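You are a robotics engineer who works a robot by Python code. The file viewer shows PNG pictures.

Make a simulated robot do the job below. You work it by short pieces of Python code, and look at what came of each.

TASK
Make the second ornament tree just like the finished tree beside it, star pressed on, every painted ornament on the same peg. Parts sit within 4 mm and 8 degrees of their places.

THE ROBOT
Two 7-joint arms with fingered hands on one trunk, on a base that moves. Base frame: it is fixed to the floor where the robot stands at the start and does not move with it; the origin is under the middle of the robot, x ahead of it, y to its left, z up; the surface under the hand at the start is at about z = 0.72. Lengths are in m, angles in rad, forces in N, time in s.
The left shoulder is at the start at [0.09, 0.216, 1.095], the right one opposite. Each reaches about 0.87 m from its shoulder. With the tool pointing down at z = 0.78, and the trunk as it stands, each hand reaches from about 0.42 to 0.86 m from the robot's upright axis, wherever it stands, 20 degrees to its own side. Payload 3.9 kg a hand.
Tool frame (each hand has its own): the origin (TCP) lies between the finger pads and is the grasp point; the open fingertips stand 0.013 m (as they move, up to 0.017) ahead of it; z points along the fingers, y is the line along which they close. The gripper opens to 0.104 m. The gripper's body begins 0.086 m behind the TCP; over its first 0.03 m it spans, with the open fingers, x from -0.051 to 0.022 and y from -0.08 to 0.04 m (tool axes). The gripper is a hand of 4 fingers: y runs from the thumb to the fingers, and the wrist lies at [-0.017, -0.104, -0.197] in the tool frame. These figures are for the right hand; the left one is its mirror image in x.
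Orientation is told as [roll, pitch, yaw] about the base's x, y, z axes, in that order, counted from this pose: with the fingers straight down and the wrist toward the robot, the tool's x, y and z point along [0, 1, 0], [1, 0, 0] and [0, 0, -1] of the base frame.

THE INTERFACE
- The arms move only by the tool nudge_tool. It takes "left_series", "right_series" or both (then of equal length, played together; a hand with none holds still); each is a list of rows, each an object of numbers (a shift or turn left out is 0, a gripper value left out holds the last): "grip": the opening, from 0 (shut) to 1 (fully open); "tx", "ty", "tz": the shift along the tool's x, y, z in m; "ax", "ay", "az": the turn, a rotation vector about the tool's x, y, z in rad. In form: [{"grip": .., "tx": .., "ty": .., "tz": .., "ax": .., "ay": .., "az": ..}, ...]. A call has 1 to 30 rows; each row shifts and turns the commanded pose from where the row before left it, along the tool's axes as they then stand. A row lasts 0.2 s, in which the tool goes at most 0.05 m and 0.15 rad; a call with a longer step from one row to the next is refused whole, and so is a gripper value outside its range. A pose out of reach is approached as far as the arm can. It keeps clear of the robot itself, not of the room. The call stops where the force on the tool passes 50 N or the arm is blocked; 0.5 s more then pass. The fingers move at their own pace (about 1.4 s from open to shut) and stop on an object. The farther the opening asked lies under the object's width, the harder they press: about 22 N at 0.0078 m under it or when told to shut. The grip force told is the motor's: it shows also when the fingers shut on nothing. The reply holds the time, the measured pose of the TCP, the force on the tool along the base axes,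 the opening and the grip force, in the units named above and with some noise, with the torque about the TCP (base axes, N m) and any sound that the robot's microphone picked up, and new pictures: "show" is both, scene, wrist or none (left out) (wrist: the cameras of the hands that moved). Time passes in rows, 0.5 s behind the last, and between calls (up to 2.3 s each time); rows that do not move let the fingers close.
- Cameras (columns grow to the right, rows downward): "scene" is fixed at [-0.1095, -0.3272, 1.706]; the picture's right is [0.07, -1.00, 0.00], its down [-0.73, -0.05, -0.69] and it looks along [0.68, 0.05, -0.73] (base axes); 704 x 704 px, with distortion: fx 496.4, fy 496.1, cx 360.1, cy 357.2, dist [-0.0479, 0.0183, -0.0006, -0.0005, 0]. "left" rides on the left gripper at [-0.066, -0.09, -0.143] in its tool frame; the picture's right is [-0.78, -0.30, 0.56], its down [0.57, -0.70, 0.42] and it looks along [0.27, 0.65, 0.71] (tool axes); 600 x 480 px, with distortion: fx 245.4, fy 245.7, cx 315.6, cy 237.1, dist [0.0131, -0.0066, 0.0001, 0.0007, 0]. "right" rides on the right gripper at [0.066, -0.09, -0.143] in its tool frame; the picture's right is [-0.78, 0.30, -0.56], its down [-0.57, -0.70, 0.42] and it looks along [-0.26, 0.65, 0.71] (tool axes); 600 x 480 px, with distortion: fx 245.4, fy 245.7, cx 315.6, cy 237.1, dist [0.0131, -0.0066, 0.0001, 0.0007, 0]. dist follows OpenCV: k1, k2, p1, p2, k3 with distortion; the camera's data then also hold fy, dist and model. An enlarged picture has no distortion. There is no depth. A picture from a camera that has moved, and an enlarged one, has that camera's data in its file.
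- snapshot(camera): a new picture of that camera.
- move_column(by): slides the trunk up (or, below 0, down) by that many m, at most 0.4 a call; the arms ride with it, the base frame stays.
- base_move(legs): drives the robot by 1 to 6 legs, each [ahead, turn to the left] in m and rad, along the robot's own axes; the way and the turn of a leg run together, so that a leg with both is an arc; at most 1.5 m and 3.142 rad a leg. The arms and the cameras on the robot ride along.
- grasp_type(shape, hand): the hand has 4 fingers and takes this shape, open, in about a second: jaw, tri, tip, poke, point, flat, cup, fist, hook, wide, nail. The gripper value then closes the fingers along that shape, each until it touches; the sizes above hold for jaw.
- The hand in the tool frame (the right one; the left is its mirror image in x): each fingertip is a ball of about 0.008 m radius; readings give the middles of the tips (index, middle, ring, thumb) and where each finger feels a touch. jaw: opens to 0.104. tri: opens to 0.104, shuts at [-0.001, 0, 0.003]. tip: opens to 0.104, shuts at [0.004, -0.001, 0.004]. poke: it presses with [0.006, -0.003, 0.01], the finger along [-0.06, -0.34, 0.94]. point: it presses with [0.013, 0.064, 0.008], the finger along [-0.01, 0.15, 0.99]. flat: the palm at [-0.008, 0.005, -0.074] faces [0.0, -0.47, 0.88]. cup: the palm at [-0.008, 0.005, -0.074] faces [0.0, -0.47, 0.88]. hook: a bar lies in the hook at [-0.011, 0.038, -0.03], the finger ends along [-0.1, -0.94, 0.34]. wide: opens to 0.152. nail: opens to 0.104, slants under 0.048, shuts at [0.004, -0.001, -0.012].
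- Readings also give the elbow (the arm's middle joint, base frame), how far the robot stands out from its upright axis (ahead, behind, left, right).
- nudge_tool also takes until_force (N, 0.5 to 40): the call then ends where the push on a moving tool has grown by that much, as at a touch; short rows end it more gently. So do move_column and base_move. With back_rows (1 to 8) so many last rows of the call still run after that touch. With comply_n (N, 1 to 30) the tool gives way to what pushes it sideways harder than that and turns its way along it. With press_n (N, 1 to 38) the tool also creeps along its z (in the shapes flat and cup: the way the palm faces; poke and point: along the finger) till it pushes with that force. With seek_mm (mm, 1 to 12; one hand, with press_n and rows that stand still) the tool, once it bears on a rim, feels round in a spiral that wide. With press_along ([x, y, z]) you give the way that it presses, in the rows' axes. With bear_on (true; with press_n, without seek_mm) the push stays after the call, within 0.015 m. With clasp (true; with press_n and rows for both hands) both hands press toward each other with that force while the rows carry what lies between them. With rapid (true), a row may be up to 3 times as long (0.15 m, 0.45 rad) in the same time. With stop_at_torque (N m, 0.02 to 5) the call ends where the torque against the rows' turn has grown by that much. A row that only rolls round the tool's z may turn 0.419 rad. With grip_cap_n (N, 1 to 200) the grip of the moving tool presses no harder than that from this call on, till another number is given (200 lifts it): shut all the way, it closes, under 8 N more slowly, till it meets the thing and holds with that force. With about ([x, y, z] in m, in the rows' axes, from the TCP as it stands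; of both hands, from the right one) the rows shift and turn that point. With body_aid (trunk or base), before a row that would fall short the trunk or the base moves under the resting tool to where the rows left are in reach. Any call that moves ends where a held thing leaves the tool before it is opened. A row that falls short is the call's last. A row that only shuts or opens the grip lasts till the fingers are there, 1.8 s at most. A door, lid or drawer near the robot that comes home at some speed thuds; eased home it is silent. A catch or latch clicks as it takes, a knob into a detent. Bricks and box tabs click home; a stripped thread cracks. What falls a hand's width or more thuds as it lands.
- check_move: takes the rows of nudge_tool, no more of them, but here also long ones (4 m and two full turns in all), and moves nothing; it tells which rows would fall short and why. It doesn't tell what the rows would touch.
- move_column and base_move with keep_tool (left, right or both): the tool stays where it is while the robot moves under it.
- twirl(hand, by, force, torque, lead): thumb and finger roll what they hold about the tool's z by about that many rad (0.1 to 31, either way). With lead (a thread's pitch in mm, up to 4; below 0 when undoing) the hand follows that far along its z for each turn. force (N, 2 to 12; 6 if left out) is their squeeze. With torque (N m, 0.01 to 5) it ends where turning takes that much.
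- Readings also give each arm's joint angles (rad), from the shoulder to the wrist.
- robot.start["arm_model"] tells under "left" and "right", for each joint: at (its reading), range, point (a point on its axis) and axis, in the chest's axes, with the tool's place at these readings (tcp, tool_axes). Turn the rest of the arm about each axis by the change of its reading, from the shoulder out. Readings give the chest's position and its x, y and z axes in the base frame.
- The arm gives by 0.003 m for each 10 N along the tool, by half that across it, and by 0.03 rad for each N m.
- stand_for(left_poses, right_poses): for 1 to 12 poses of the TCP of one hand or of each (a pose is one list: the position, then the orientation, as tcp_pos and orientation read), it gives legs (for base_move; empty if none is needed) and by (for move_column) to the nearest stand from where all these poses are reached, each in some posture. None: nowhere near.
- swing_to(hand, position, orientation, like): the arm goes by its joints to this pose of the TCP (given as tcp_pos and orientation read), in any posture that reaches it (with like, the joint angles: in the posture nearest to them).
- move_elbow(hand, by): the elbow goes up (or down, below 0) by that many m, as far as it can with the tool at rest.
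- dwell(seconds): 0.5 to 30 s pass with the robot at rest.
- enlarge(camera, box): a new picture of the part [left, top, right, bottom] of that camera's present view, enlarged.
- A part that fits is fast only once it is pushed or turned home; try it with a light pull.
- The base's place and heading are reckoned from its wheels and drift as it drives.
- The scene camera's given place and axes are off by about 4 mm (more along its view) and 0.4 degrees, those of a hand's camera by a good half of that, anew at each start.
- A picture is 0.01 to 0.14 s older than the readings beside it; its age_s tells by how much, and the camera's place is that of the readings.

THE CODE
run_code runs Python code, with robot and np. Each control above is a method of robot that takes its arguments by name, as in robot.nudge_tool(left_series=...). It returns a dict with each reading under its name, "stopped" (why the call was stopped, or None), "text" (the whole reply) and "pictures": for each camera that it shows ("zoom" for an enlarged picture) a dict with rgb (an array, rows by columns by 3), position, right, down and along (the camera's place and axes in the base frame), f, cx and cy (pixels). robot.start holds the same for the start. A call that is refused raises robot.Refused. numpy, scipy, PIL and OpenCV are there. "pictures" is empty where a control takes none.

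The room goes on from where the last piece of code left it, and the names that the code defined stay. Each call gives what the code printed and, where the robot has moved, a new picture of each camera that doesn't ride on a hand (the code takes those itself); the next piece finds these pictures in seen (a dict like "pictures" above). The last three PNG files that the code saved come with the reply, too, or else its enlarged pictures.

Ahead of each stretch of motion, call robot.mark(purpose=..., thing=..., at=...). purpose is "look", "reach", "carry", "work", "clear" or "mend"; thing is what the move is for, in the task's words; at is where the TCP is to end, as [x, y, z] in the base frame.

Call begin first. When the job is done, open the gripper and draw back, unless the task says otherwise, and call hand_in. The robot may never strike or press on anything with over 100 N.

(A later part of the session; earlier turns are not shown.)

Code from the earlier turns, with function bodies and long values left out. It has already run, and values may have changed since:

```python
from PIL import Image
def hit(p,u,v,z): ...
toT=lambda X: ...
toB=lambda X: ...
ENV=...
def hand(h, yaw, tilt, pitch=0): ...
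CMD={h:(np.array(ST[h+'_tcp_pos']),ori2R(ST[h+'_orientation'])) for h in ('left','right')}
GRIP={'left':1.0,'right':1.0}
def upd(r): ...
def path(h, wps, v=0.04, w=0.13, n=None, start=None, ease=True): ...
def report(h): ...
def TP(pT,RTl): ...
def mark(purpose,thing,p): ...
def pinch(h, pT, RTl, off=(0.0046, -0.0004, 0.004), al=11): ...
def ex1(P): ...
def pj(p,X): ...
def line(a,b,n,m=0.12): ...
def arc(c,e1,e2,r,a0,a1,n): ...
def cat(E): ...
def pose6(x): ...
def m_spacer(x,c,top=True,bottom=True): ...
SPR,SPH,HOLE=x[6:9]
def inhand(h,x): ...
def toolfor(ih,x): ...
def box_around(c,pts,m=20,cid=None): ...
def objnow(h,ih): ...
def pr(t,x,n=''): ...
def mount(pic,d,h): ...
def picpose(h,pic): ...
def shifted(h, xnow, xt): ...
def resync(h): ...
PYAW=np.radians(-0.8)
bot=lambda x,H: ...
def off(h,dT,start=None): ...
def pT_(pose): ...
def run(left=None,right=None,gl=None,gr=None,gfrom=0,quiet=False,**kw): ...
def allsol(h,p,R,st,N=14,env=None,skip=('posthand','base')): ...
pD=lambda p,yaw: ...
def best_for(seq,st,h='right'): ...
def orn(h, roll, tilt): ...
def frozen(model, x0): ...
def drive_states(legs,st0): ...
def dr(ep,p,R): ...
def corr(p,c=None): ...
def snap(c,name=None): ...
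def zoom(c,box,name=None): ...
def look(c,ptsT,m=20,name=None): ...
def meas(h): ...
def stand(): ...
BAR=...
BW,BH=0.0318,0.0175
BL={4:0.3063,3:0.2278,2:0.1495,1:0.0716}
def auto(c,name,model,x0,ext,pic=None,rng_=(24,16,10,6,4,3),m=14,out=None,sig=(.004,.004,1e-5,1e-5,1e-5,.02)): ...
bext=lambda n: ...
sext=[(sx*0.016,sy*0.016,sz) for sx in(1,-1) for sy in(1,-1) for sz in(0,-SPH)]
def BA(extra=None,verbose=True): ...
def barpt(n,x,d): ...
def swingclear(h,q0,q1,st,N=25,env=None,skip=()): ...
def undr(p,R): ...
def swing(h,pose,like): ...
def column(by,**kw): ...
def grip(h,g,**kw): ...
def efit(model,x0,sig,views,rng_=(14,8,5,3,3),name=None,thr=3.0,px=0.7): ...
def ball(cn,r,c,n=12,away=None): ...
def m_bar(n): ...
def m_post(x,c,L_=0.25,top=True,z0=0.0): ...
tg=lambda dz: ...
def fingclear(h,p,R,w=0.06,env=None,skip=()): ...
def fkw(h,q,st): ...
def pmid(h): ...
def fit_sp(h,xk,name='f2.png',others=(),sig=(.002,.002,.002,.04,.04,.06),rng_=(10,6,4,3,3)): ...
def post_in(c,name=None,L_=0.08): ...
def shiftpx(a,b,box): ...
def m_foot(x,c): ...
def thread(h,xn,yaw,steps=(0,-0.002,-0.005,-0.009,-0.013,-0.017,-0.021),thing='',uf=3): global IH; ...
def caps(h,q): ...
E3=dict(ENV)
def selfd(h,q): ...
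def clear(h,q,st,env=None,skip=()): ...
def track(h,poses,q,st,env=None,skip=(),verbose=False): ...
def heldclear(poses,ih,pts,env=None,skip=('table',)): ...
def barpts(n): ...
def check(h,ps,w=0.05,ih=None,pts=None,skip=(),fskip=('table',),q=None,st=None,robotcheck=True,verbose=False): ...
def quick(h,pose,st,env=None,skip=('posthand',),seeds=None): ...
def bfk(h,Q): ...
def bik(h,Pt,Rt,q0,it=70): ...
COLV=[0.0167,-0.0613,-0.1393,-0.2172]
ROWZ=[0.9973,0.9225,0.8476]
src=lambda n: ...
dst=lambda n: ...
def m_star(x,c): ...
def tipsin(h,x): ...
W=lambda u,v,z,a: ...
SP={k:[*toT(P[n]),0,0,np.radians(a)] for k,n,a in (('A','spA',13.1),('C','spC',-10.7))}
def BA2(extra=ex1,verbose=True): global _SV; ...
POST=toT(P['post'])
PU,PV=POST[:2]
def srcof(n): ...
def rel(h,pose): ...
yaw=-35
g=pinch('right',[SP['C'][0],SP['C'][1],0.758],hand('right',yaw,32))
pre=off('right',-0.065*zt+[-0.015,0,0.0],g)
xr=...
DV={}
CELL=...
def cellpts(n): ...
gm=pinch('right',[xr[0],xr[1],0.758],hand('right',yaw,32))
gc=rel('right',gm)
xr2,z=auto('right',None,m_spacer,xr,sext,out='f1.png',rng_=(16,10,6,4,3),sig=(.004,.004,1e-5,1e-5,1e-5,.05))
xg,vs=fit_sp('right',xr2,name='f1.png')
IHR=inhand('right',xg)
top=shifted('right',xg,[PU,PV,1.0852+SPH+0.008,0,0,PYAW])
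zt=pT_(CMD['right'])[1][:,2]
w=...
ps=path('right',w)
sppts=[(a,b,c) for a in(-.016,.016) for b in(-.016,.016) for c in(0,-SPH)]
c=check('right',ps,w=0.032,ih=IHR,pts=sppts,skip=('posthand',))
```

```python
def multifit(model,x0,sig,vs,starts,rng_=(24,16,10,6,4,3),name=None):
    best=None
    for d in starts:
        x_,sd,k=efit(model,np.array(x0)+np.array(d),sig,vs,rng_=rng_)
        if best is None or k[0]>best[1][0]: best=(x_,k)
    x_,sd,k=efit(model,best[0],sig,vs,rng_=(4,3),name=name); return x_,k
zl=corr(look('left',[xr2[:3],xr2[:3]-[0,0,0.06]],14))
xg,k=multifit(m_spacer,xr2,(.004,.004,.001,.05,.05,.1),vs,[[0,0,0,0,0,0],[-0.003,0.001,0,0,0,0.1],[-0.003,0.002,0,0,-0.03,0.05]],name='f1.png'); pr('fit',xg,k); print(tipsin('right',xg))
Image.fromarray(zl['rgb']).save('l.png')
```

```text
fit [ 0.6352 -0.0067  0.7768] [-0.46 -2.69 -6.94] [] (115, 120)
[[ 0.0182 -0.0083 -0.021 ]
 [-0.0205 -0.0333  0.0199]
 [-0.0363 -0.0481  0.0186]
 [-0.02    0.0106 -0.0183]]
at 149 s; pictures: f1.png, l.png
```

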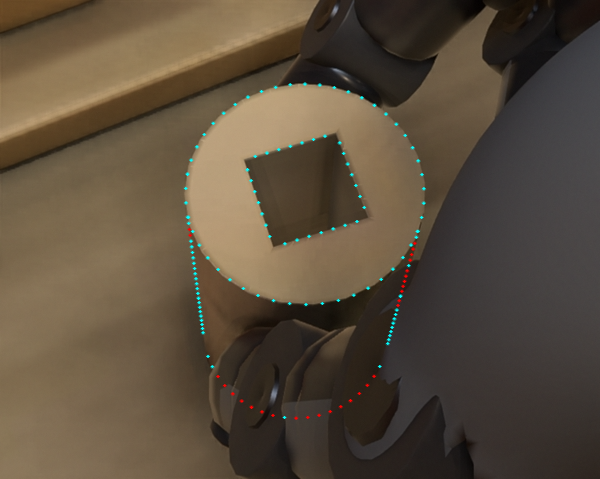

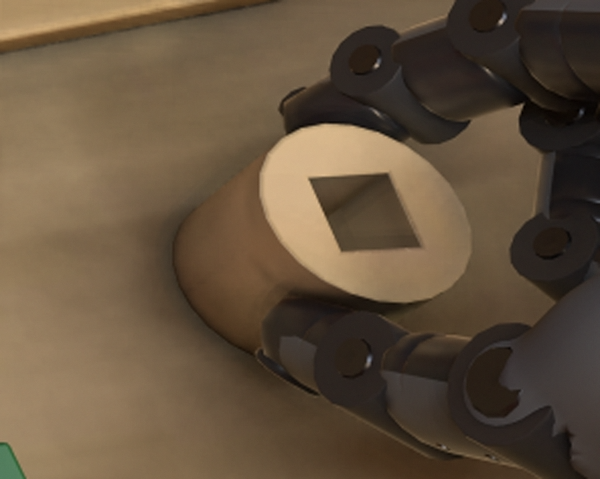

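```python
IHR=inhand('right',xg)
top=shifted('right',xg,[PU,PV,1.0852+SPH+0.008,0,0,PYAW])
w=[off('right',[-0.012,-0.004,0.03]),off('right',[-0.045,-0.01,0.10]),TP([0.575,0.04,1.03],pT_(top)[1]),off('right',[0,-0.06,0.014],top),off('right',[0,-0.004,0.008],top),top]
ps=path('right',w)
c=check('right',ps,w=0.032,ih=IHR,pts=sppts,skip=('posthand',))
if c[0]>0.008 and c[1]:
    mark('carry','spacer',top[0]); r=run(right=ps+[ps[-1]])
    xk=objnow('right',IHR); pr('kin',xk)
    zr=corr(look('right',[xk[:3],xk[:3]-[0,0,SPH+0.03]],32)); zl=corr(look('left',[xk[:3],xk[:3]-[0,0,SPH+0.05]],14))
    xr_,k=multifit(m_spacer,xk,(.003,.003,.003,.05,.05,.1),[zr],[[0]*6],name='f1.png'); pr('fit r',xr_,k)
    xl_,k=multifit(m_spacer,xr_,(.003,.003,.0005,.05,.05,.1),[zl],[[0]*6],name='f2.png'); pr('fit l',xl_,k)
```

```text
right 16 rows arm (0.045, 'palm', 'discs', 0) margin 0.15 ik True end [ 1.26  0.71 -1.28  2.02  0.72 -1.74  2.71] | fingers (0.021, 'idx0', 'discs', 0) | held (0.015, 'post', 15) | every row is in reach
right T [0.58   0.2387 1.1312] err mm [-1.7 -0.9  0.5] rot deg [ 0.17 -0.21 -0.1 ] F [ 0.6 -0.5 -0.6] w 0.0242 gf 11.7 q [ 0.81  0.33 -0.86  1.92  0.18 -1.97  2.25] chest z 1.3181
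kin [0.5808 0.2432 1.1497] [ 0.21 -0.08 -0.96] [] 
fit r [0.5825 0.2435 1.1493] [ 0.93  0.62 -2.69] [] (111, 120)
fit l [0.5819 0.2436 1.1515] [ 1.04  2.59 -2.6 ] [] (128, 132)
at 153 s; pictures: scene, f1.png, f2.png
```

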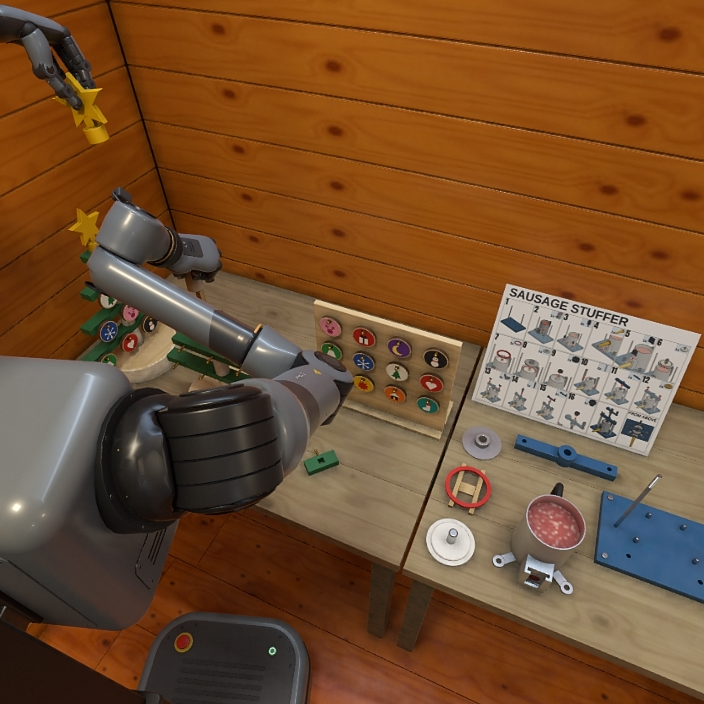

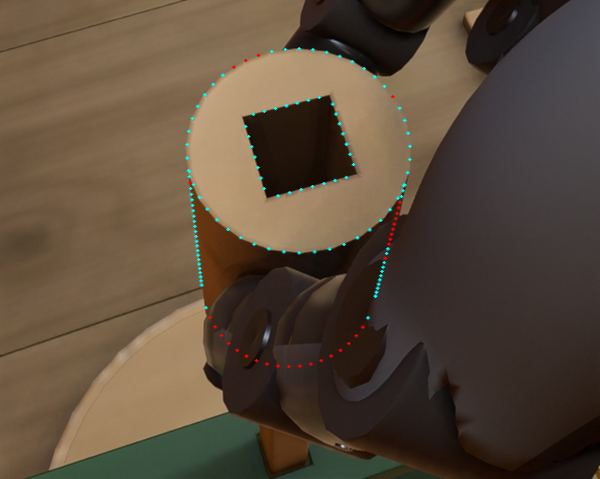

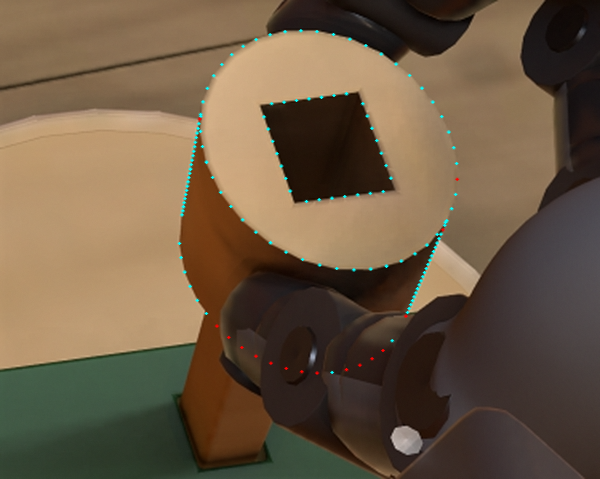

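```python
zs=corr(look('scene',[xk[:3],xk[:3]-[0,0,SPH+0.06]],12))
xp,sd,k=efit(lambda x,c:m_post(x,c,0.06),[*POST,0,0,PYAW],[.003,.003,1e-5,1e-5,1e-5,.01],[zs],rng_=(14,8,5,3),name='f2.png',thr=1.5); pr('post scene',xp,k)
xpl,sd,k=efit(lambda x,c:m_post(x,c,0.16,False,0.05),[*POST,0,0,PYAW],[.003,.003,1e-5,1e-5,1e-5,.01],[zl],rng_=(14,8,5,3),thr=1.5); pr('post left',xpl,k)
xj,k=multifit(m_spacer,(xr_+xl_)/2,(.003,.003,.002,.05,.05,.1),[zs,zl],[[0]*6],name='f1.png',rng_=(8,5,4,3)); pr('joint',xj,k); print(bot(xj,SPH),bot(xl_,SPH),bot(xr_,SPH))
```

```text
post scene [0.5845 0.2465 1.0852] [ 0.    0.   -0.89] [] (19, 26)
post left [0.5854 0.2424 1.0852] [-0.    0.   -0.83] [] (24, 27)
joint [0.582  0.2436 1.1513] [ 1.06  2.62 -2.6 ] [] (135, 149)
[0.5794 0.2446 1.0957] [0.5794 0.2446 1.0959] [0.5819 0.2444 1.0935]
at 153 s; pictures: f2.png, f1.png
```

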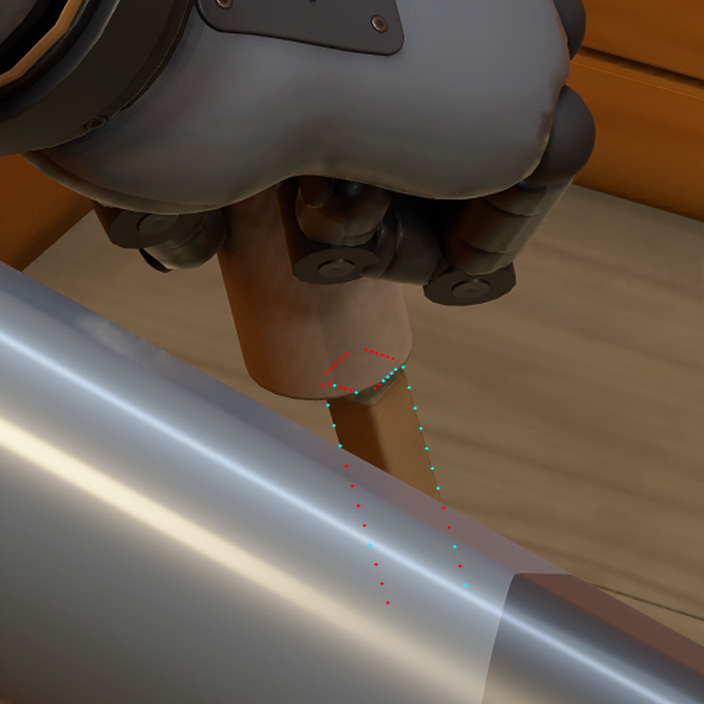

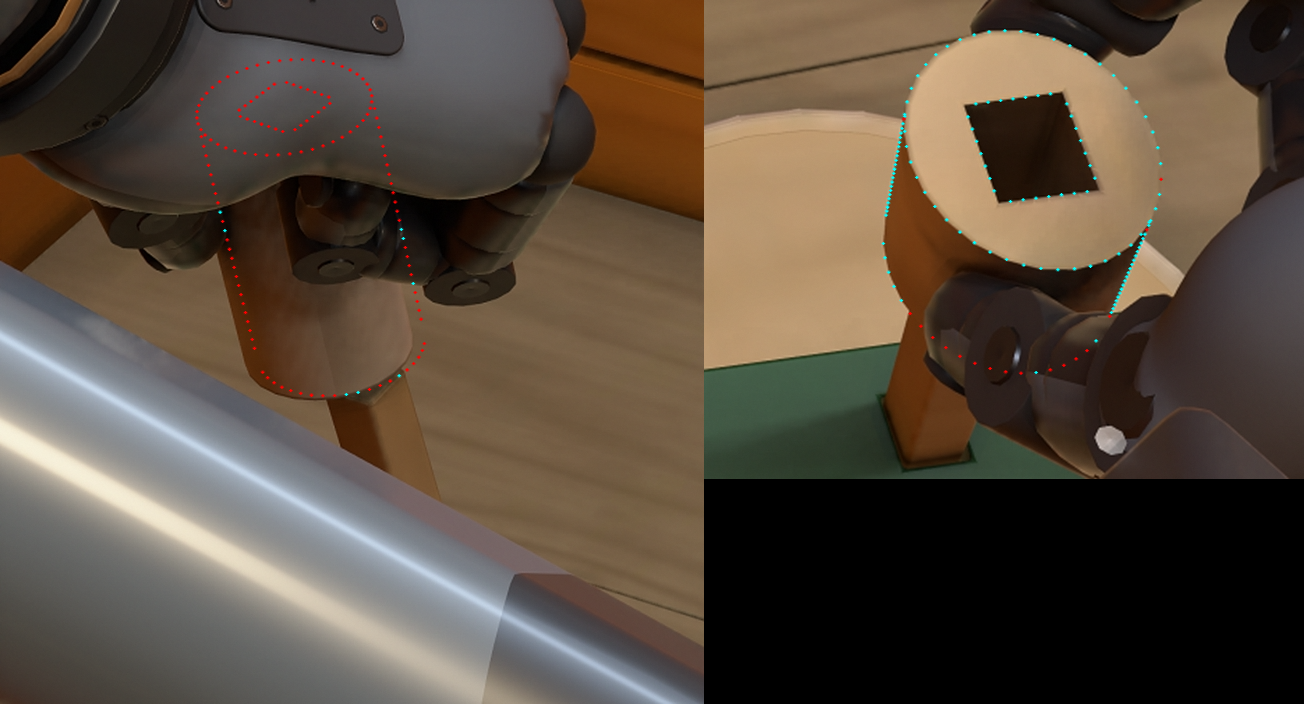

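```python
def latn(v,X):
    d=(np.array(X[:3])-toT(np.array(v['position'])))[:2]; d/=np.linalg.norm(d); return np.array([-d[1],d[0]])
def m_spl(x,c):   # lower part of a spacer only
    p,R=pose6(x); e3=R[:,2]; d=c-p; dh=d-(d@e3)*e3; D=np.linalg.norm(dh); f1=dh/D; f2=np.cross(e3,f1); th=np.arccos(SPR/D); E=[]
    for s in (1,-1):
        q=p+SPR*(np.cos(th)*f1+s*np.sin(th)*f2); E.append(line(q-0.02*e3,q-SPH*e3,24,0.03))
    E.append(arc(p-SPH*e3,f1,f2,SPR,-th*0.95,th*0.95,24)); return cat(E)
xs_,k=multifit(m_spl,xj,(.003,.003,.002,.03,.03,1e-5),[zs],[[0]*6,[-0.001,0.002,0,0,0,0]],name='f1.png',rng_=(16,10,6,4,3)); pr('scene',xs_,k)
xp,sd,k=efit(lambda x,c:m_post(x,c,0.022,False,0.002),[*POST,0,0,PYAW],[.003,.003,1e-5,1e-5,1e-5,1e-5],[zs],rng_=(14,8,5,3),name='f2.png',thr=1.5); pr('post scene',xp,k)
ns,nl,nr=latn(zs,POST),latn(zl,POST),latn(zr,POST); print(ns,nl,nr)
PL=np.array([0.5842,0.2434])
print('left post low',nl@(xpl[:2]-PL))
b=np.linalg.solve([ns,nl],[ns@(bot(xs_,SPH)-xp[:3])[:2],nl@(bot(xl_,SPH)[:2]-PL)]); t=np.linalg.solve([ns,nl],[ns@(xs_[:2]-xp[:2]),nl@(xl_[:2]-PL)])
print('bottom off',b,'top off',t,'tilt u,v deg',np.degrees([-(t-b)[1]/SPH,(t-b)[0]/SPH]))
print('left only',bot(xl_,SPH)[:2]-PL,' right only',bot(xr_,SPH)[:2]-POST[:2])
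```

```text
scene [0.5786 0.2437 1.1529] [ 1.3   2.28 -2.6 ] [] (47, 55)
post scene [0.5833 0.2452 1.0852] [-0.  -0.  -0.8] [] (16, 17)
[-0.717   0.6971] [0.6257 0.78  ] [0.3569 0.9341]
left post low -2.7069620720341346e-05
bottom off [-0.0051  0.0015] top off [-0.0026  0.0005] tilt u,v deg [1.0148 2.5622]
left only [-0.0048  0.0012]  right only [-0.0009  0.0002]
at 153 s; pictures: f1.png, f2.png
```

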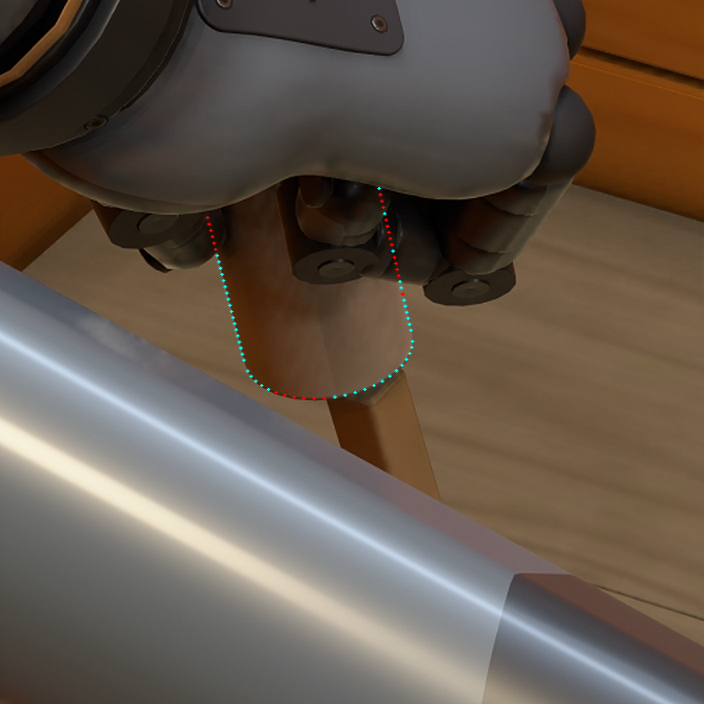

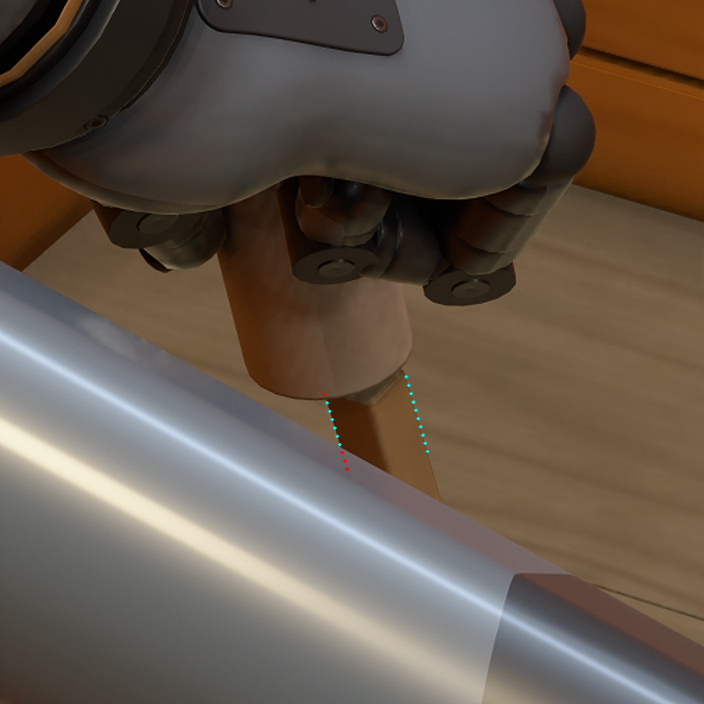

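```python
def measure_sp(xk,PL,name=None):
    zs=corr(look('scene',[xk[:3],xk[:3]-[0,0,SPH+0.06]],12)); zl=corr(look('left',[xk[:3],xk[:3]-[0,0,SPH+0.05]],14))
    xl_,k1=multifit(m_spacer,xk,(.003,.003,.001,.05,.05,.1),[zl],[[0]*6,[0.002,0,0,0,0,0],[-0.002,0,0,0,0,0]],name='f2.png'); pr('fit l',xl_,k1)
    xs_,k2=multifit(m_spl,xl_,(.003,.003,.002,.02,.02,1e-5),[zs],[[0]*6,[-0.001,0.002,0,0,0,0],[0.001,-0.002,0,0,0,0]],name='f1.png',rng_=(16,10,6,4,3)); pr('scene',xs_,k2)
    ns,nl=latn(zs,POST),latn(zl,POST)
    b=np.linalg.solve([ns,nl],[ns@(bot(xs_,SPH)[:2]-PS),nl@(bot(xl_,SPH)[:2]-PL)]); t=np.linalg.solve([ns,nl],[ns@(xs_[:2]-PS),nl@(xl_[:2]-PL)])
    tl=[-(t-b)[1]/SPH,(t-b)[0]/SPH]; print('bottom off',b,'top off',t,'tilt',np.degrees(tl),'left only',bot(xl_,SPH)[:2]-PL)
    return np.array([PU+t[0],PV+t[1],xk[2],*tl,xl_[5]]),b
PS=xp[:2].copy()
xn=np.array([PU+t[0],PV+t[1],1.1505,np.radians(1.0),np.radians(2.56),np.radians(-2.6)]); IH=inhand('right',xn)
tg=shifted('right',xn,[PU,PV,1.0852+SPH+0.0035,0,0,PYAW])
mark('carry','spacer',tg[0]); r=run(right=path('right',[tg],n=2)+[tg])
xk=objnow('right',IH); pr('kin',xk)
xn,b=measure_sp(xk,PL)
```

```text
right T [0.5826 0.2378 1.1258] err mm [-2.7 -1.   1. ] rot deg [-0.06  0.05 -0.06] F [ 0.5  0.3 -0.4] w 0.0242 gf 11.5 q [ 0.8   0.36 -0.89  1.92  0.15 -1.93  2.23] chest z 1.318
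kin [0.5817 0.2442 1.1449] [-0.23  0.25 -0.76] [] 
fit l [0.5854 0.2436 1.1455] [-0.1   0.2  -0.88] [] (126, 134)
scene [0.582  0.2441 1.1461] [-0.03  0.09 -0.88] [] (52, 56)
bottom off [0.0004 0.0006] top off [0.0006 0.0007] tilt [-0.1204  0.1782] left only [0.001  0.0001]
at 154 s; pictures: scene, f2.png, f1.png
```

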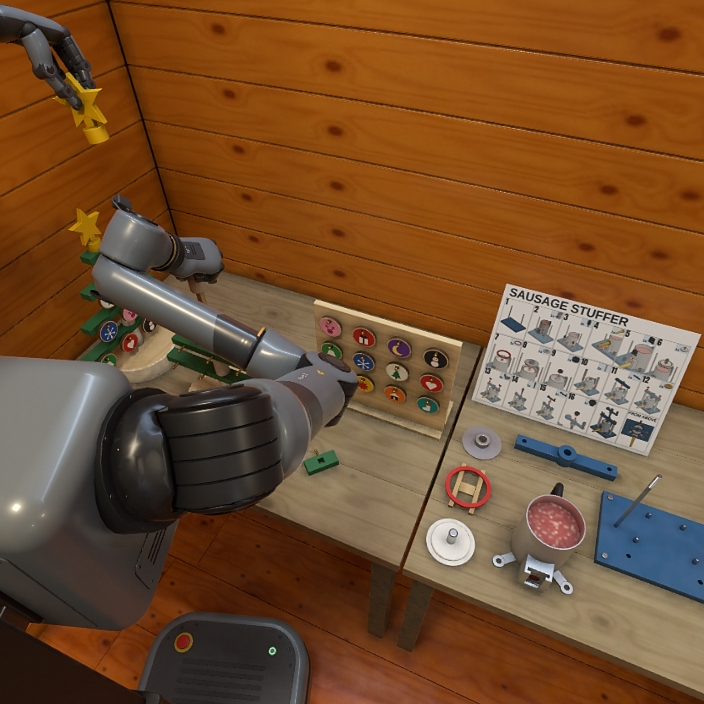

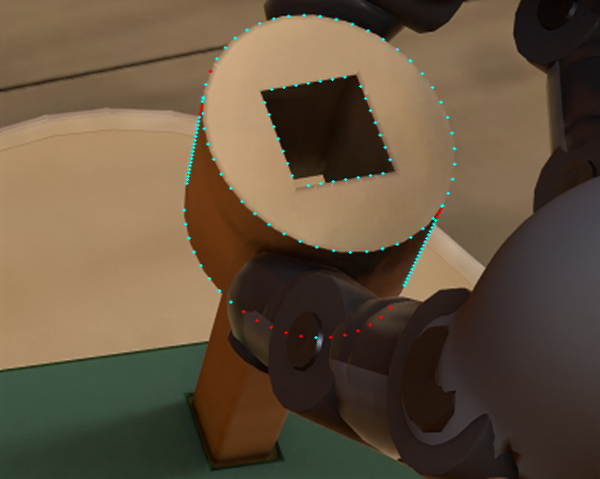

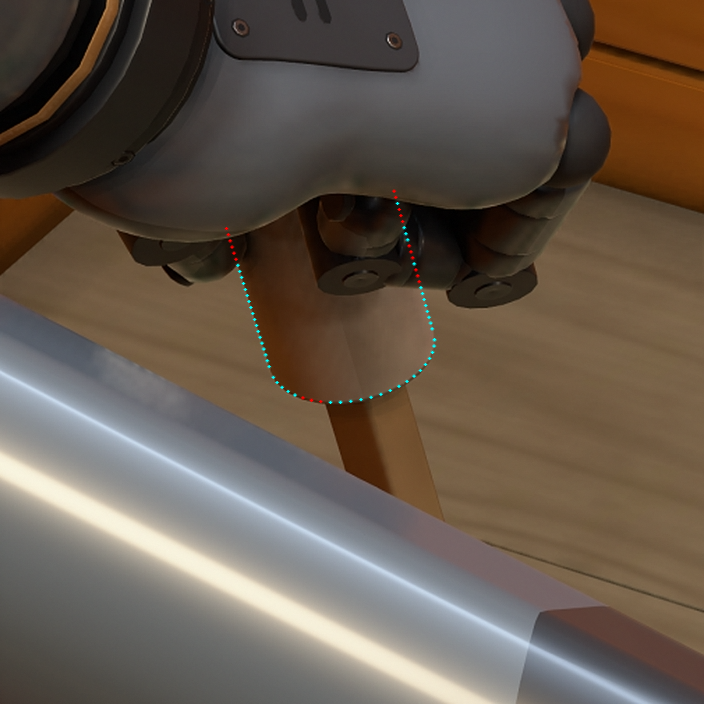

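```python
def slide(h,xk,ztop,thing,uf=3):
    dz=xk[2]-ztop
    mark('carry',thing,CMD[h][0]-[0,0,dz])
    r=run(**{h:path(h,[off(h,[0,0,-(dz-0.008)])],v=0.02)}); xk=objnow(h,IH); pr('kin',xk)
    if not r['stopped']:
        r=run(**{h:[off(h,[0,0,-d]) for d in (0.003,0.006,0.009,0.012)]},until_force=uf); xk=objnow(h,IH); pr('kin',xk)
    return xk,r
print(check('right',path('right',[off('right',[0,0,-0.171])],v=0.02),w=0.03))
xk,r=thread('right',xn,PYAW,steps=(-0.001,-0.003,-0.006,-0.009,-0.013,-0.017,-0.022),thing='spacer',uf=3)
if not r['stopped']: xk,r=slide('right',xk,0.9737,'spacer',2.5)
look('left',[POST,POST-[0,0.08,0.2],POST-[0,-0.08,0.2]],14,'l.png')
```

```text
right 11 rows arm (0.017, 'palm', 'post', 6) margin 0.12 ik True end [ 0.89  0.54 -1.39  1.74  0.24 -1.52  2.67] | fingers (-0.003, 'th', 'post', 2) | held (9,) | every row is in reach
(-0.003, True, array([ 0.8899,  0.5381, -1.3898,  1.7384,  0.2446, -1.5235,  2.6738]))
right T [0.5836 0.2381 1.1038] err mm [-1.2 -0.1  1.1] rot deg [ 0.13 -0.21 -0.03] F [-0.3  0.4  0.6] w 0.0242 gf 12.1 q [ 0.78  0.38 -0.93  1.92  0.14 -1.88  2.26] chest z 1.3166
kin [0.5842 0.2452 1.123 ] [ 0.19 -0.26 -0.77] [] 
right T [0.5846 0.2373 0.9615] err mm [-0.3 -0.8  0.1] rot deg [ 0.13 -0.32 -0.19] F [-0.4 -0.   0.1] w 0.0243 gf 12.6 q [ 0.62  0.39 -1.1   1.71 -0.02 -1.58  2.4 ] chest z 1.3166
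kin [0.5851 0.2444 0.9807] [ 0.19 -0.36 -0.93] [] 
right T [0.5826 0.2364 0.9559] err mm [0. 0. 0.] rot deg [ 0.18 -0.18 -0.1 ] F [0.2 0.5 0.7] w 0.0247 gf 12.2 q [ 0.62  0.39 -1.1   1.7  -0.02 -1.57  2.4 ] chest z 1.3165
["stopped in row 4 (right hand): the force on the tool changed by as much as was asked; the commanded pose now lies on the row's line, as far along as the tool got"]
kin [0.5832 0.2435 0.9751] [ 0.24 -0.23 -0.84] []
at 159 s; pictures: scene, l.png
```

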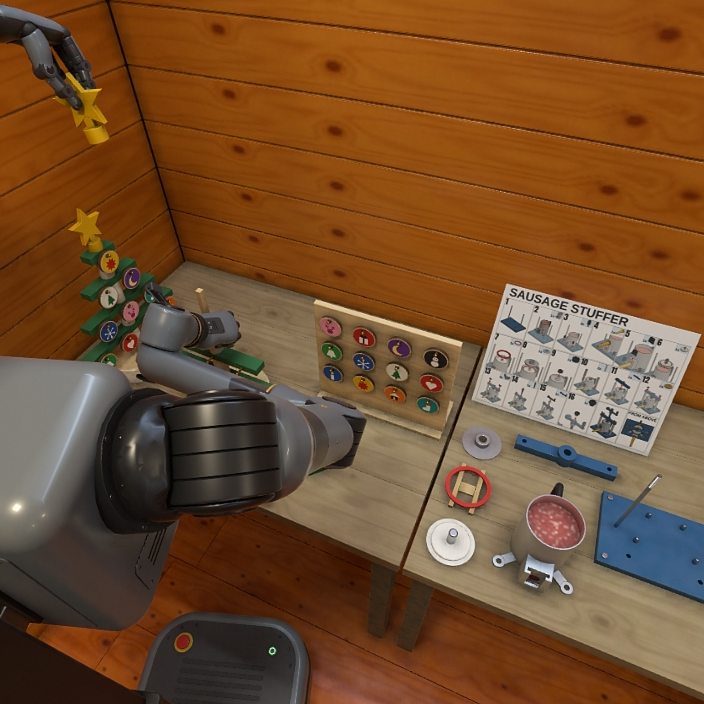

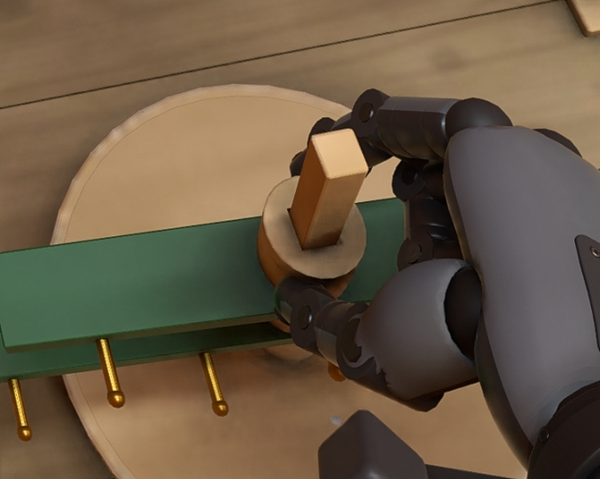

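```python
mark('clear','spacer',CMD['right'][0]+toB(np.array([-0.02,-0.04,0.02])))
grip('right',0.52)
ENV['sp3']=E3['sp3']
g=TP(barpt(2,BAR[2],-0.057)*[1,1,0]+[0,0,0.7348],hand('right',36,2))
hov=off('right',[0,0,0.045],g)
w=[off('right',[-0.016,-0.038,0.018]),TP([0.505,0.10,0.955],hand('right',0,18)),TP([0.478,0.055,0.86],hand('right',28,5)),hov]
ps=path('right',w); c=check('right',ps,w=0.055,fskip=('table','sp3','post','b2'),verbose=2); print(fingclear('right',*hov,w=0.104,skip=('table','b2')), fingclear('right',*g,w=0.055,skip=('table','b2')))
c2=check('right',path('right',[g],start=hov),q=c[2],robotcheck=False,fskip=('table','b2'))
ih=(g[1].T@(pose6(BAR[2])[0]-g[0]),g[1].T@pose6(BAR[2])[1])
top=toolfor(ih,[PU,PV,1.0852+BH+0.008,0,0,PYAW]); seat=toolfor(ih,[PU,PV,0.9915,0,0,PYAW])
ps2=path('right',[off('right',[-0.003,-0.003,0.05],g),TP([0.495,0.03,0.92],hand('right',20,2)),TP([0.55,0.06,1.07],hand('right',3,2)),off('right',[0,-0.04,0.014],top),off('right',[0,-0.004,0.008],top),top],start=g)
c3=check('right',ps2,w=0.032,ih=ih,pts=barpts(2),q=c2[2],robotcheck=False,fskip=('table','b2'),verbose=3)
```

```text
right T [0.585  0.2358 0.957 ] err mm [ 2.4 -0.6  1.1] rot deg [-0.01 -0.28 -0.3 ] F [ 0.1  0.3 -0.7] w 0.0545 gf 0.0 q [ 0.61  0.39 -1.1   1.7  -0.02 -1.56  2.4 ] chest z 1.3166
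 tips [[0.0106, 0.0346, 0.0056], [-0.0109, -0.003, -0.0473], [-0.0304, -0.0073, -0.0538], [-0.0005, -0.0355, 0.0026]] touch [[0.0084, 0.0128, 0.0037], None, None, [0.0007, -0.0185, 0.0019]] None
    0 [0.577 0.221 0.965]  [ 0.58  0.43 -1.09  1.78 -0.03 -1.6   2.39] (0.037, 'palm', 'post')
    2 [0.551 0.171 0.973]  [ 0.49  0.63 -1.09  2.02 -0.02 -1.57  2.27] (0.09, 'palm', 'post')
    4 [0.528 0.135 0.967]  [ 0.44  0.82 -1.12  2.18  0.   -1.44  2.11] (0.098, 'palm', 'bar3')
    6 [0.509 0.106 0.958]  [ 0.41  0.99 -1.15  2.27  0.03 -1.29  1.95] (0.103, 'palm', 'bar3')
    8 [0.493 0.08  0.935]  [ 0.39  1.11 -1.21  2.29  0.01 -1.12  1.78] (0.098, 'palm', 'bar3')
    10 [0.48  0.059 0.886]  [ 0.38  1.15 -1.3   2.2  -0.05 -0.95  1.63] (0.078, 'palm', 'bar3')
    12 [0.478 0.053 0.82 ]  [ 0.39  1.07 -1.39  1.99 -0.14 -0.78  1.52] (0.056, 'palm', 'bar4')
    14 [0.481 0.053 0.78 ]  [ 0.38  0.99 -1.41  1.84 -0.2  -0.69  1.5 ] (0.032, 'palm', 'bar4')
right 15 rows arm (0.032, 'palm', 'bar4', 14) margin 0.22 ik True end [ 0.38  0.99 -1.41  1.84 -0.2  -0.69  1.5 ] | fingers (0.014, 'ring', 'bar3', 0) | held (9,) | every row is in reach
(0.005, 'idx0', 'bar4') (0.029, 'th', 'b1')
right 3 rows arm (0.027, 'palm', 'bar4', 1) margin 0.73 ik True end [ 0.34  0.89 -1.4   1.65 -0.29 -0.6   1.55] | fingers (0.028, 'idx0', 'bar4', 0) | held (9,) | every (unchecked)
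    0 [0.479 0.052 0.753]  [ 0.35  0.93 -1.41  1.74 -0.26 -0.64  1.53] (0.029, 'palm', 'bar4')
    3 [0.485 0.036 0.864]  [ 0.4   1.16 -1.35  2.15 -0.07 -0.92  1.55] (0.08, 'palm', 'bar3')
    6 [0.509 0.034 0.972]  [ 0.52  1.29 -1.21  2.41  0.21 -1.22  1.6 ] (0.131, 'palm', 'discs')
    9 [0.551 0.061 1.072]  [ 0.76  1.2  -1.04  2.42  0.56 -1.54  1.66] (0.159, 'palm', 'discs')
    12 [0.582 0.152 1.12 ]  [ 1.03  0.87 -1.06  2.15  0.68 -1.74  1.68] (0.124, 'palm', 'post')
right 15 rows arm (0.029, 'palm', 'bar4', 0) margin 0.06 ik True end [ 1.07  0.76 -1.12  2.04  0.65 -1.73  1.71] | fingers (0.028, 'ring', 'b1', 0) | held (0.012, 'post', 14) | every (unchecked)
at 161 s; pictures: scene
```

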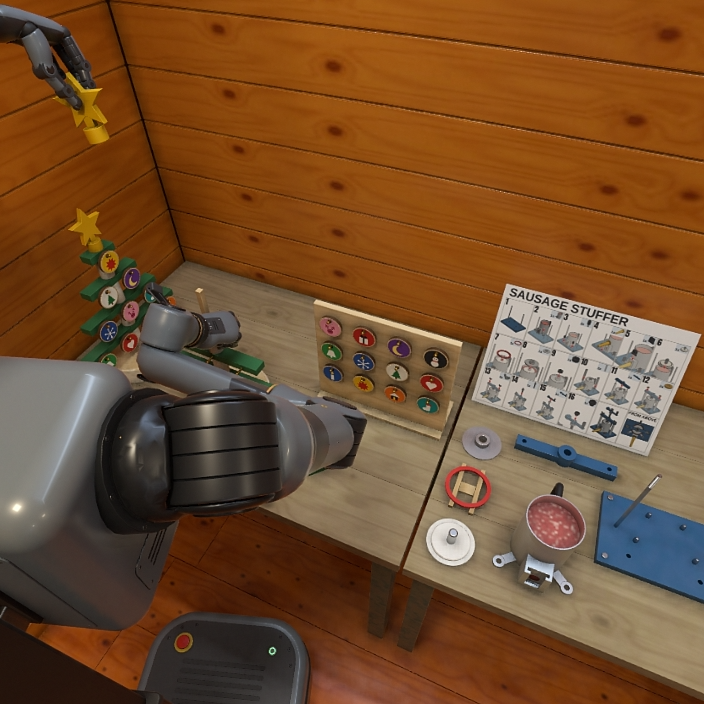

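```python
hov=off('right',[-0.008,-0.008,0.045],g)
w=[off('right',[-0.016,-0.038,0.018]),TP([0.505,0.10,0.955],hand('right',0,18)),TP([0.474,0.05,0.86],hand('right',28,5)),hov]
ps=path('right',w); c=check('right',ps,w=0.055,fskip=('table','sp3','post','b2'))
if c[0]>0.012 and c[1]:
    mark('reach','2-peg bar',g[0])
    run(right=ps)
    upd(robot.grasp_type(shape='tri',hand='right')); GRIP['right']=1.0; report('right')
    xr,z=auto('right',None,m_bar(2),BAR[2],bext(2),out='f1.png',rng_=(24,16,10,6,4,3)); pr('bar2',xr)
    snap('right','r.png')
```

```text
right 15 rows arm (0.037, 'palm', 'post', 0) margin 0.22 ik True end [ 0.35  1.01 -1.41  1.86 -0.23 -0.68  1.52] | fingers (0.014, 'ring', 'bar3', 0) | held (9,) | every row is in reach
right T [0.4737 0.0472 0.78  ] err mm [1.  2.3 0.2] rot deg [0.08 0.06 0.14] F [ 0.5 -0.  -1.4] w 0.0548 gf 0.1 q [ 0.36  1.01 -1.41  1.86 -0.22 -0.69  1.51] chest z 1.3166
right T [0.4735 0.0466 0.7791] err mm [ 0.9  1.7 -0.7] rot deg [ 0.06  0.07 -0.01] F [0.3 0.  0. ] w 0.0921 gf 0.1 q [ 0.36  1.01 -1.41  1.86 -0.22 -0.69  1.51] chest z 1.3166
right None shift mm [ 0.5 -1.4 -0. ] yaw 35.7 (132, 153)
bar2 [0.4476 0.0976 0.739 ] [ 0.   -0.   35.74] []
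at 166 s; pictures: scene, f1.png, r.png
```

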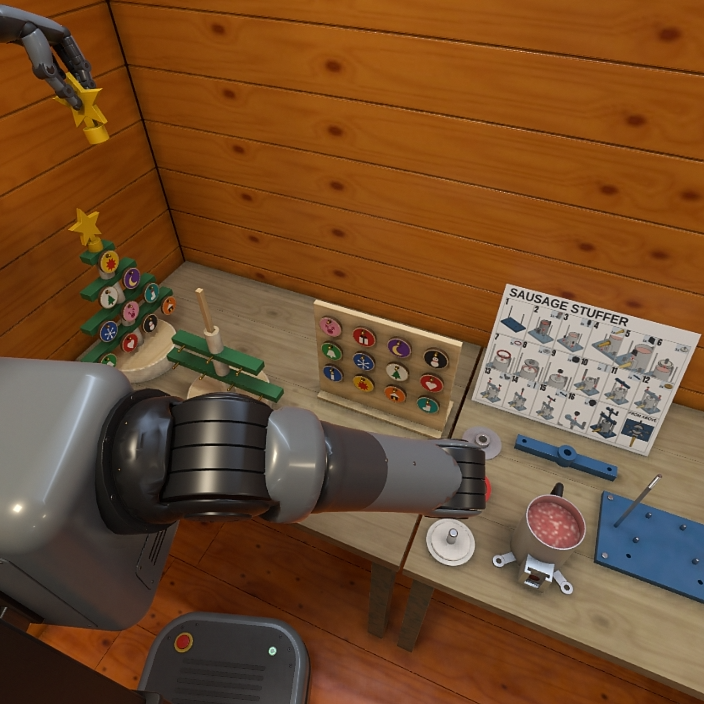

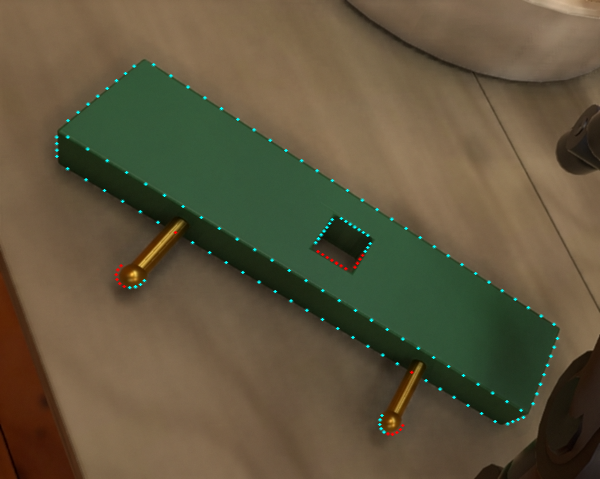

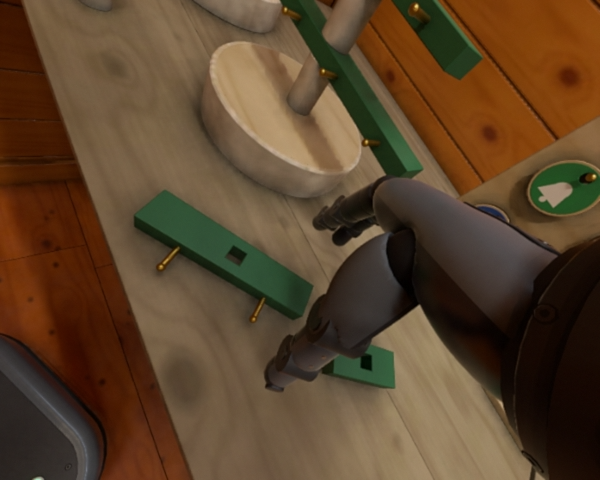

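```python
xr,k=multifit(m_bar(2),xr,(.003,.003,.002,1e-5,1e-5,.03),[corr(z)],[[0]*6],rng_=(6,4,3)); pr('free z',xr,k)
gm=TP(barpt(2,xr,-0.0565)+[0,0,-0.0043],hand('right',np.degrees(xr[5]),2)); gc=rel('right',gm); print(pT_(gc)[0])
ps=path('right',[(gc[0]+[0,0,0.02],gc[1]),gc],v=0.014); ps+= [ps[-1]]
mark('reach','2-peg bar',gc[0])
r=run(right=ps,gr=0.5)
z=look('right',[barpt(2,xr,0.08),barpt(2,xr,-0.07),xr[:3]-[0.04,0.02,0.02]],20)
xr2,k=multifit(m_bar(2),xr,(.003,.003,.002,1e-5,1e-5,.03),[corr(z)],[[0]*6],name='f1.png'); pr('fit',xr2,k); print(tipsin('right',xr2))
```

```text
free z [0.4478 0.0978 0.7386] [ 0.   -0.   35.75] [] (134, 154)
[0.4799 0.0501 0.735 ]
right T [0.4818 0.0514 0.7346] err mm [ 1.8  1.3 -0.4] rot deg [0.2  0.04 0.21] F [ 0.2 -0.6  0.3] w 0.0526 gf 0.0 q [ 0.33  0.89 -1.39  1.66 -0.27 -0.6   1.53] chest z 1.3166
fit [0.4474 0.097  0.7388] [ 0.   -0.   35.73] [] (116, 136)
[[ 0.0351 -0.0472 -0.0076]
 [ 0.0351 -0.0678 -0.0083]
 [-0.0059 -0.0885  0.048 ]
 [-0.0327 -0.0569 -0.007 ]]
at 168 s; pictures: scene, f1.png
```

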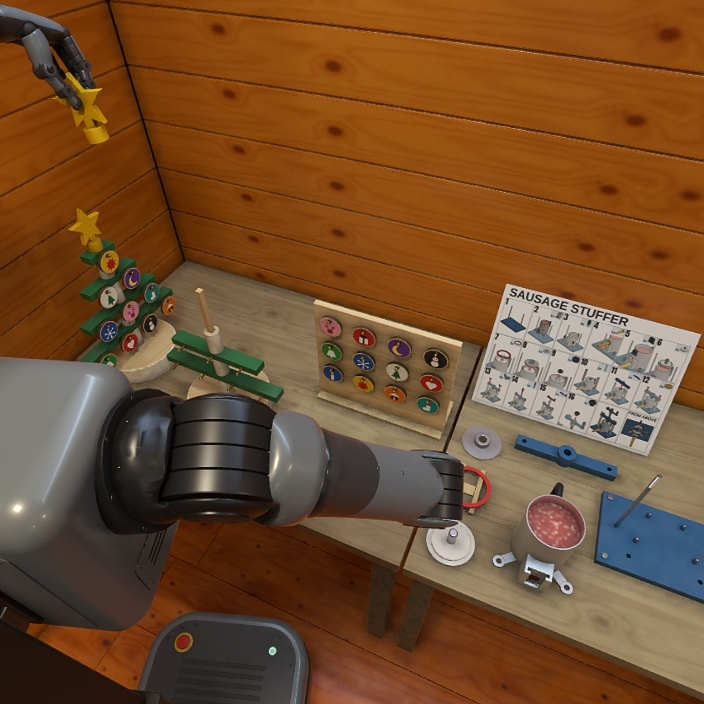

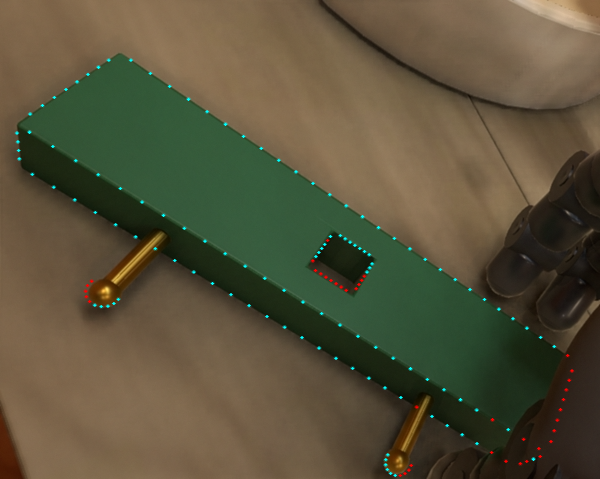

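```python
grip('right',0.0,grip_cap_n=20)
def fitbar(n,c,xk,m=18,sig=(.003,.003,.003,.04,.04,.06),name=None,starts=None):
    z=corr(look(c,[barpt(n,xk,BL[n]/2),barpt(n,xk,-min(0.05,BL[n]/2)),xk[:3]-[0.04,0.0,0.02]],m))
    x,k=multifit(m_bar(n),xk,sig,[z],starts or [[0,0,0,a,0,b] for a in(-0.025,0.0) for b in(-0.03,0,0.03)],rng_=(16,12,8,5,3),name=name); pr('fit '+c,x,k); return x,z
xg,z=fitbar(2,'right',xr2,name='f1.png'); IHR=inhand('right',xg); print(tipsin('right',xg))
top=shifted('right',xg,[PU,PV,1.0852+BH+0.009,0,0,PYAW])
ps=path('right',[off('right',[-0.003,-0.003,0.05]),TP([0.495,0.03,0.92],hand('right',20,2)),TP([0.55,0.06,1.07],hand('right',3,2)),off('right',[0,-0.04,0.014],top),off('right',[0,-0.004,0.008],top),top])
c=check('right',ps,w=0.032,ih=IHR,pts=barpts(2),fskip=('table','b2'))
if c[0]>0.008 and c[1] and abs(tipsin('right',xg)[3,0]+0.022)<0.004:
    mark('carry','2-peg bar',top[0]); r=run(right=ps+[ps[-1]]); ENV.pop('b2')
    xk=objnow('right',IHR); pr('kin',xk)
    xr_,zr=fitbar(2,'right',xk,name='f1.png'); print(tipsin('right',xr_))
    xl_,zl=fitbar(2,'left',xr_,m=10,sig=(.003,.003,.0005,.02,.02,.05),starts=[[0]*6])
    zl2=look('left',[POST,xk[:3]],14,'l.png')
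```

```text
right T [0.4818 0.0513 0.7345] err mm [ 1.8  1.2 -0.5] rot deg [0.19 0.06 0.2 ] F [ 0.8 -0.7 -0.3] w 0.0262 gf 20.3 q [ 0.33  0.89 -1.39  1.66 -0.27 -0.6   1.53] chest z 1.3166
 tips [[0.0096, 0.0189, 0.004], [-0.0112, 0.0193, 0.0038], [-0.0311, -0.0065, -0.0556], [0.0, -0.0236, 0.003]] touch [[0.0087, 0.0133, 0.0045], [-0.0111, 0.013, 0.0045], None, [-0.0003, -0.0184, 0.0029]] None
fit right [0.4466 0.0959 0.7395] [ 0.06 -0.33 34.84] [] (99, 112)
[[ 0.022  -0.0465 -0.0088]
 [ 0.0228 -0.0673 -0.0094]
 [-0.0023 -0.09    0.0493]
 [-0.0203 -0.0569 -0.008 ]]
right 15 rows arm (0.032, 'palm', 'bar4', 0) margin 0.07 ik True end [ 1.06  0.75 -1.1   2.04  0.64 -1.73  1.68] | fingers (0.026, 'ring', 'b1', 0) | held (0.011, 'post', 14) | every row is in reach
right T [0.5857 0.1882 1.1066] err mm [ 2.1  0.9 -0.1] rot deg [-0.09  0.04  0.34] F [ 0.2 -0.  -0.1] w 0.0233 gf 19.8 q [ 1.06  0.76 -1.1   2.03  0.65 -1.72  1.67] chest z 1.3172
kin [0.5831 0.2448 1.1114] [-0.29 -0.02 -0.67] [] 
fit right [0.5835 0.245  1.1077] [-3.22 -0.14 -0.43] [] (101, 120)
[[ 0.0218 -0.0483 -0.008 ]
 [ 0.021  -0.0674 -0.0084]
 [-0.001  -0.0933  0.0563]
 [-0.0206 -0.0567 -0.0076]]
fit left [0.5848 0.2428 1.1066] [-2.97  1.37 -0.39] [] (114, 127)
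at 173 s; pictures: scene, f1.png, l.png
```

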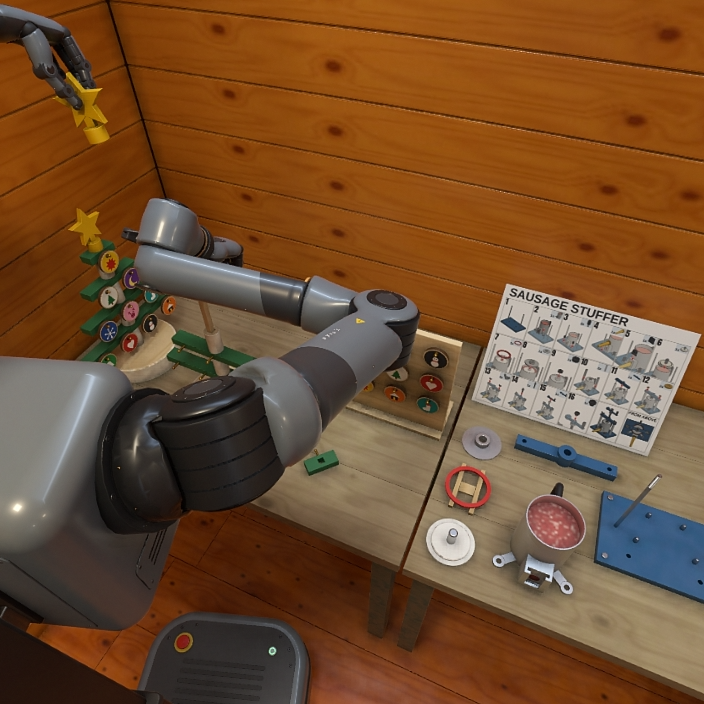

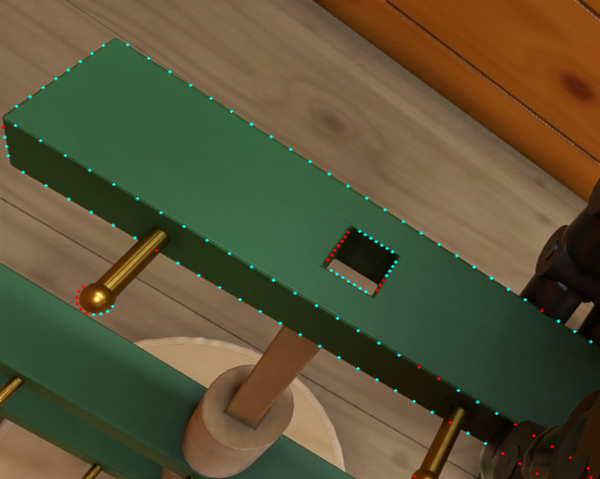

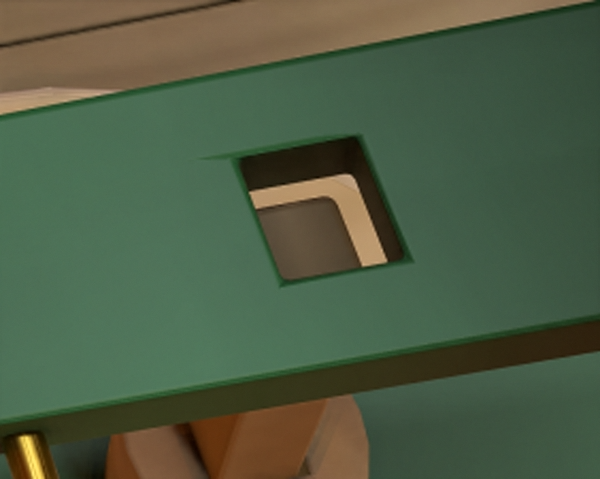

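```python
cl=corr(zl2)
pc=toT(hit(cl,335,194.5,POST[2])); print('post centre',pc-[0.006,-0.006,0])
for zb in (1.089,1.090,1.091):
    hb=toT(hit(cl,353,172,zb)); print(zb,'hole bottom centre',hb-[0.00665,-0.00665,0],'off',(hb-[0.00665,-0.00665,0]-pc+[0.006,-0.006,0])[:2])
print(bot(xl_,BH),bot(xr_,BH))
xp,sd,k=efit(lambda x,c:m_post(x,c,0.10,False,0.06),[*POST,0,0,PYAW],[.003,.003,1e-5,1e-5,1e-5,1e-5],[zr],rng_=(14,8,5,3),thr=1.5); pr('post r',xp,k); n_=latn(zr,POST); print(n_, n_@(bot(xr_,BH)-xp[:3])[:2])
```

```text
post centre [0.584  0.2427 1.0852]
1.089 hole bottom centre [0.5846 0.2411 1.089 ] off [ 0.0006 -0.0016]
1.09 hole bottom centre [0.5844 0.2413 1.09  ] off [ 0.0004 -0.0014]
1.091 hole bottom centre [0.5842 0.2415 1.091 ] off [ 0.0002 -0.0013]
[0.5844 0.2419 1.0892] [0.5835 0.244  1.0902]
post r [0.5827 0.2456 1.0852] [-0.   0.  -0.8] [] (17, 19)
[0.0579 0.9983] -0.0015319318163335312
at 173 s; pictures: none, as the robot has not moved
```

```python
xn=np.array([PU+0.0004,PV-0.0004,1.1073,np.radians(-3.1),np.radians(0.3),np.radians(-0.45)])
xk,r=thread('right',xn,PYAW,steps=(0,-0.001,-0.003,-0.006,-0.009,-0.013,-0.017,-0.022),thing='2-peg bar',uf=4)
if not r['stopped']: xk,r=slide('right',xk,0.9915,'2-peg bar',3)
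look('left',[POST,POST-[0,0.1,0.12],POST-[0,-0.1,0.12]],14,'l.png')
```

```text
right T [0.584  0.188  1.0935] err mm [0. 0. 0.] rot deg [ 0.08 -0.25  0.01] F [ 0.2 -2.   0.1] w 0.0232 gf 19.8 q [ 1.03  0.78 -1.12  2.05  0.61 -1.66  1.72] chest z 1.3163
["stopped in row 8 (right hand): the force on the tool changed by as much as was asked; the commanded pose now lies on the row's line, as far along as the tool got"]
kin [0.5821 0.2435 1.0974] [ 0.18 -0.28 -1.13] []
at 175 s; pictures: scene, l.png
```

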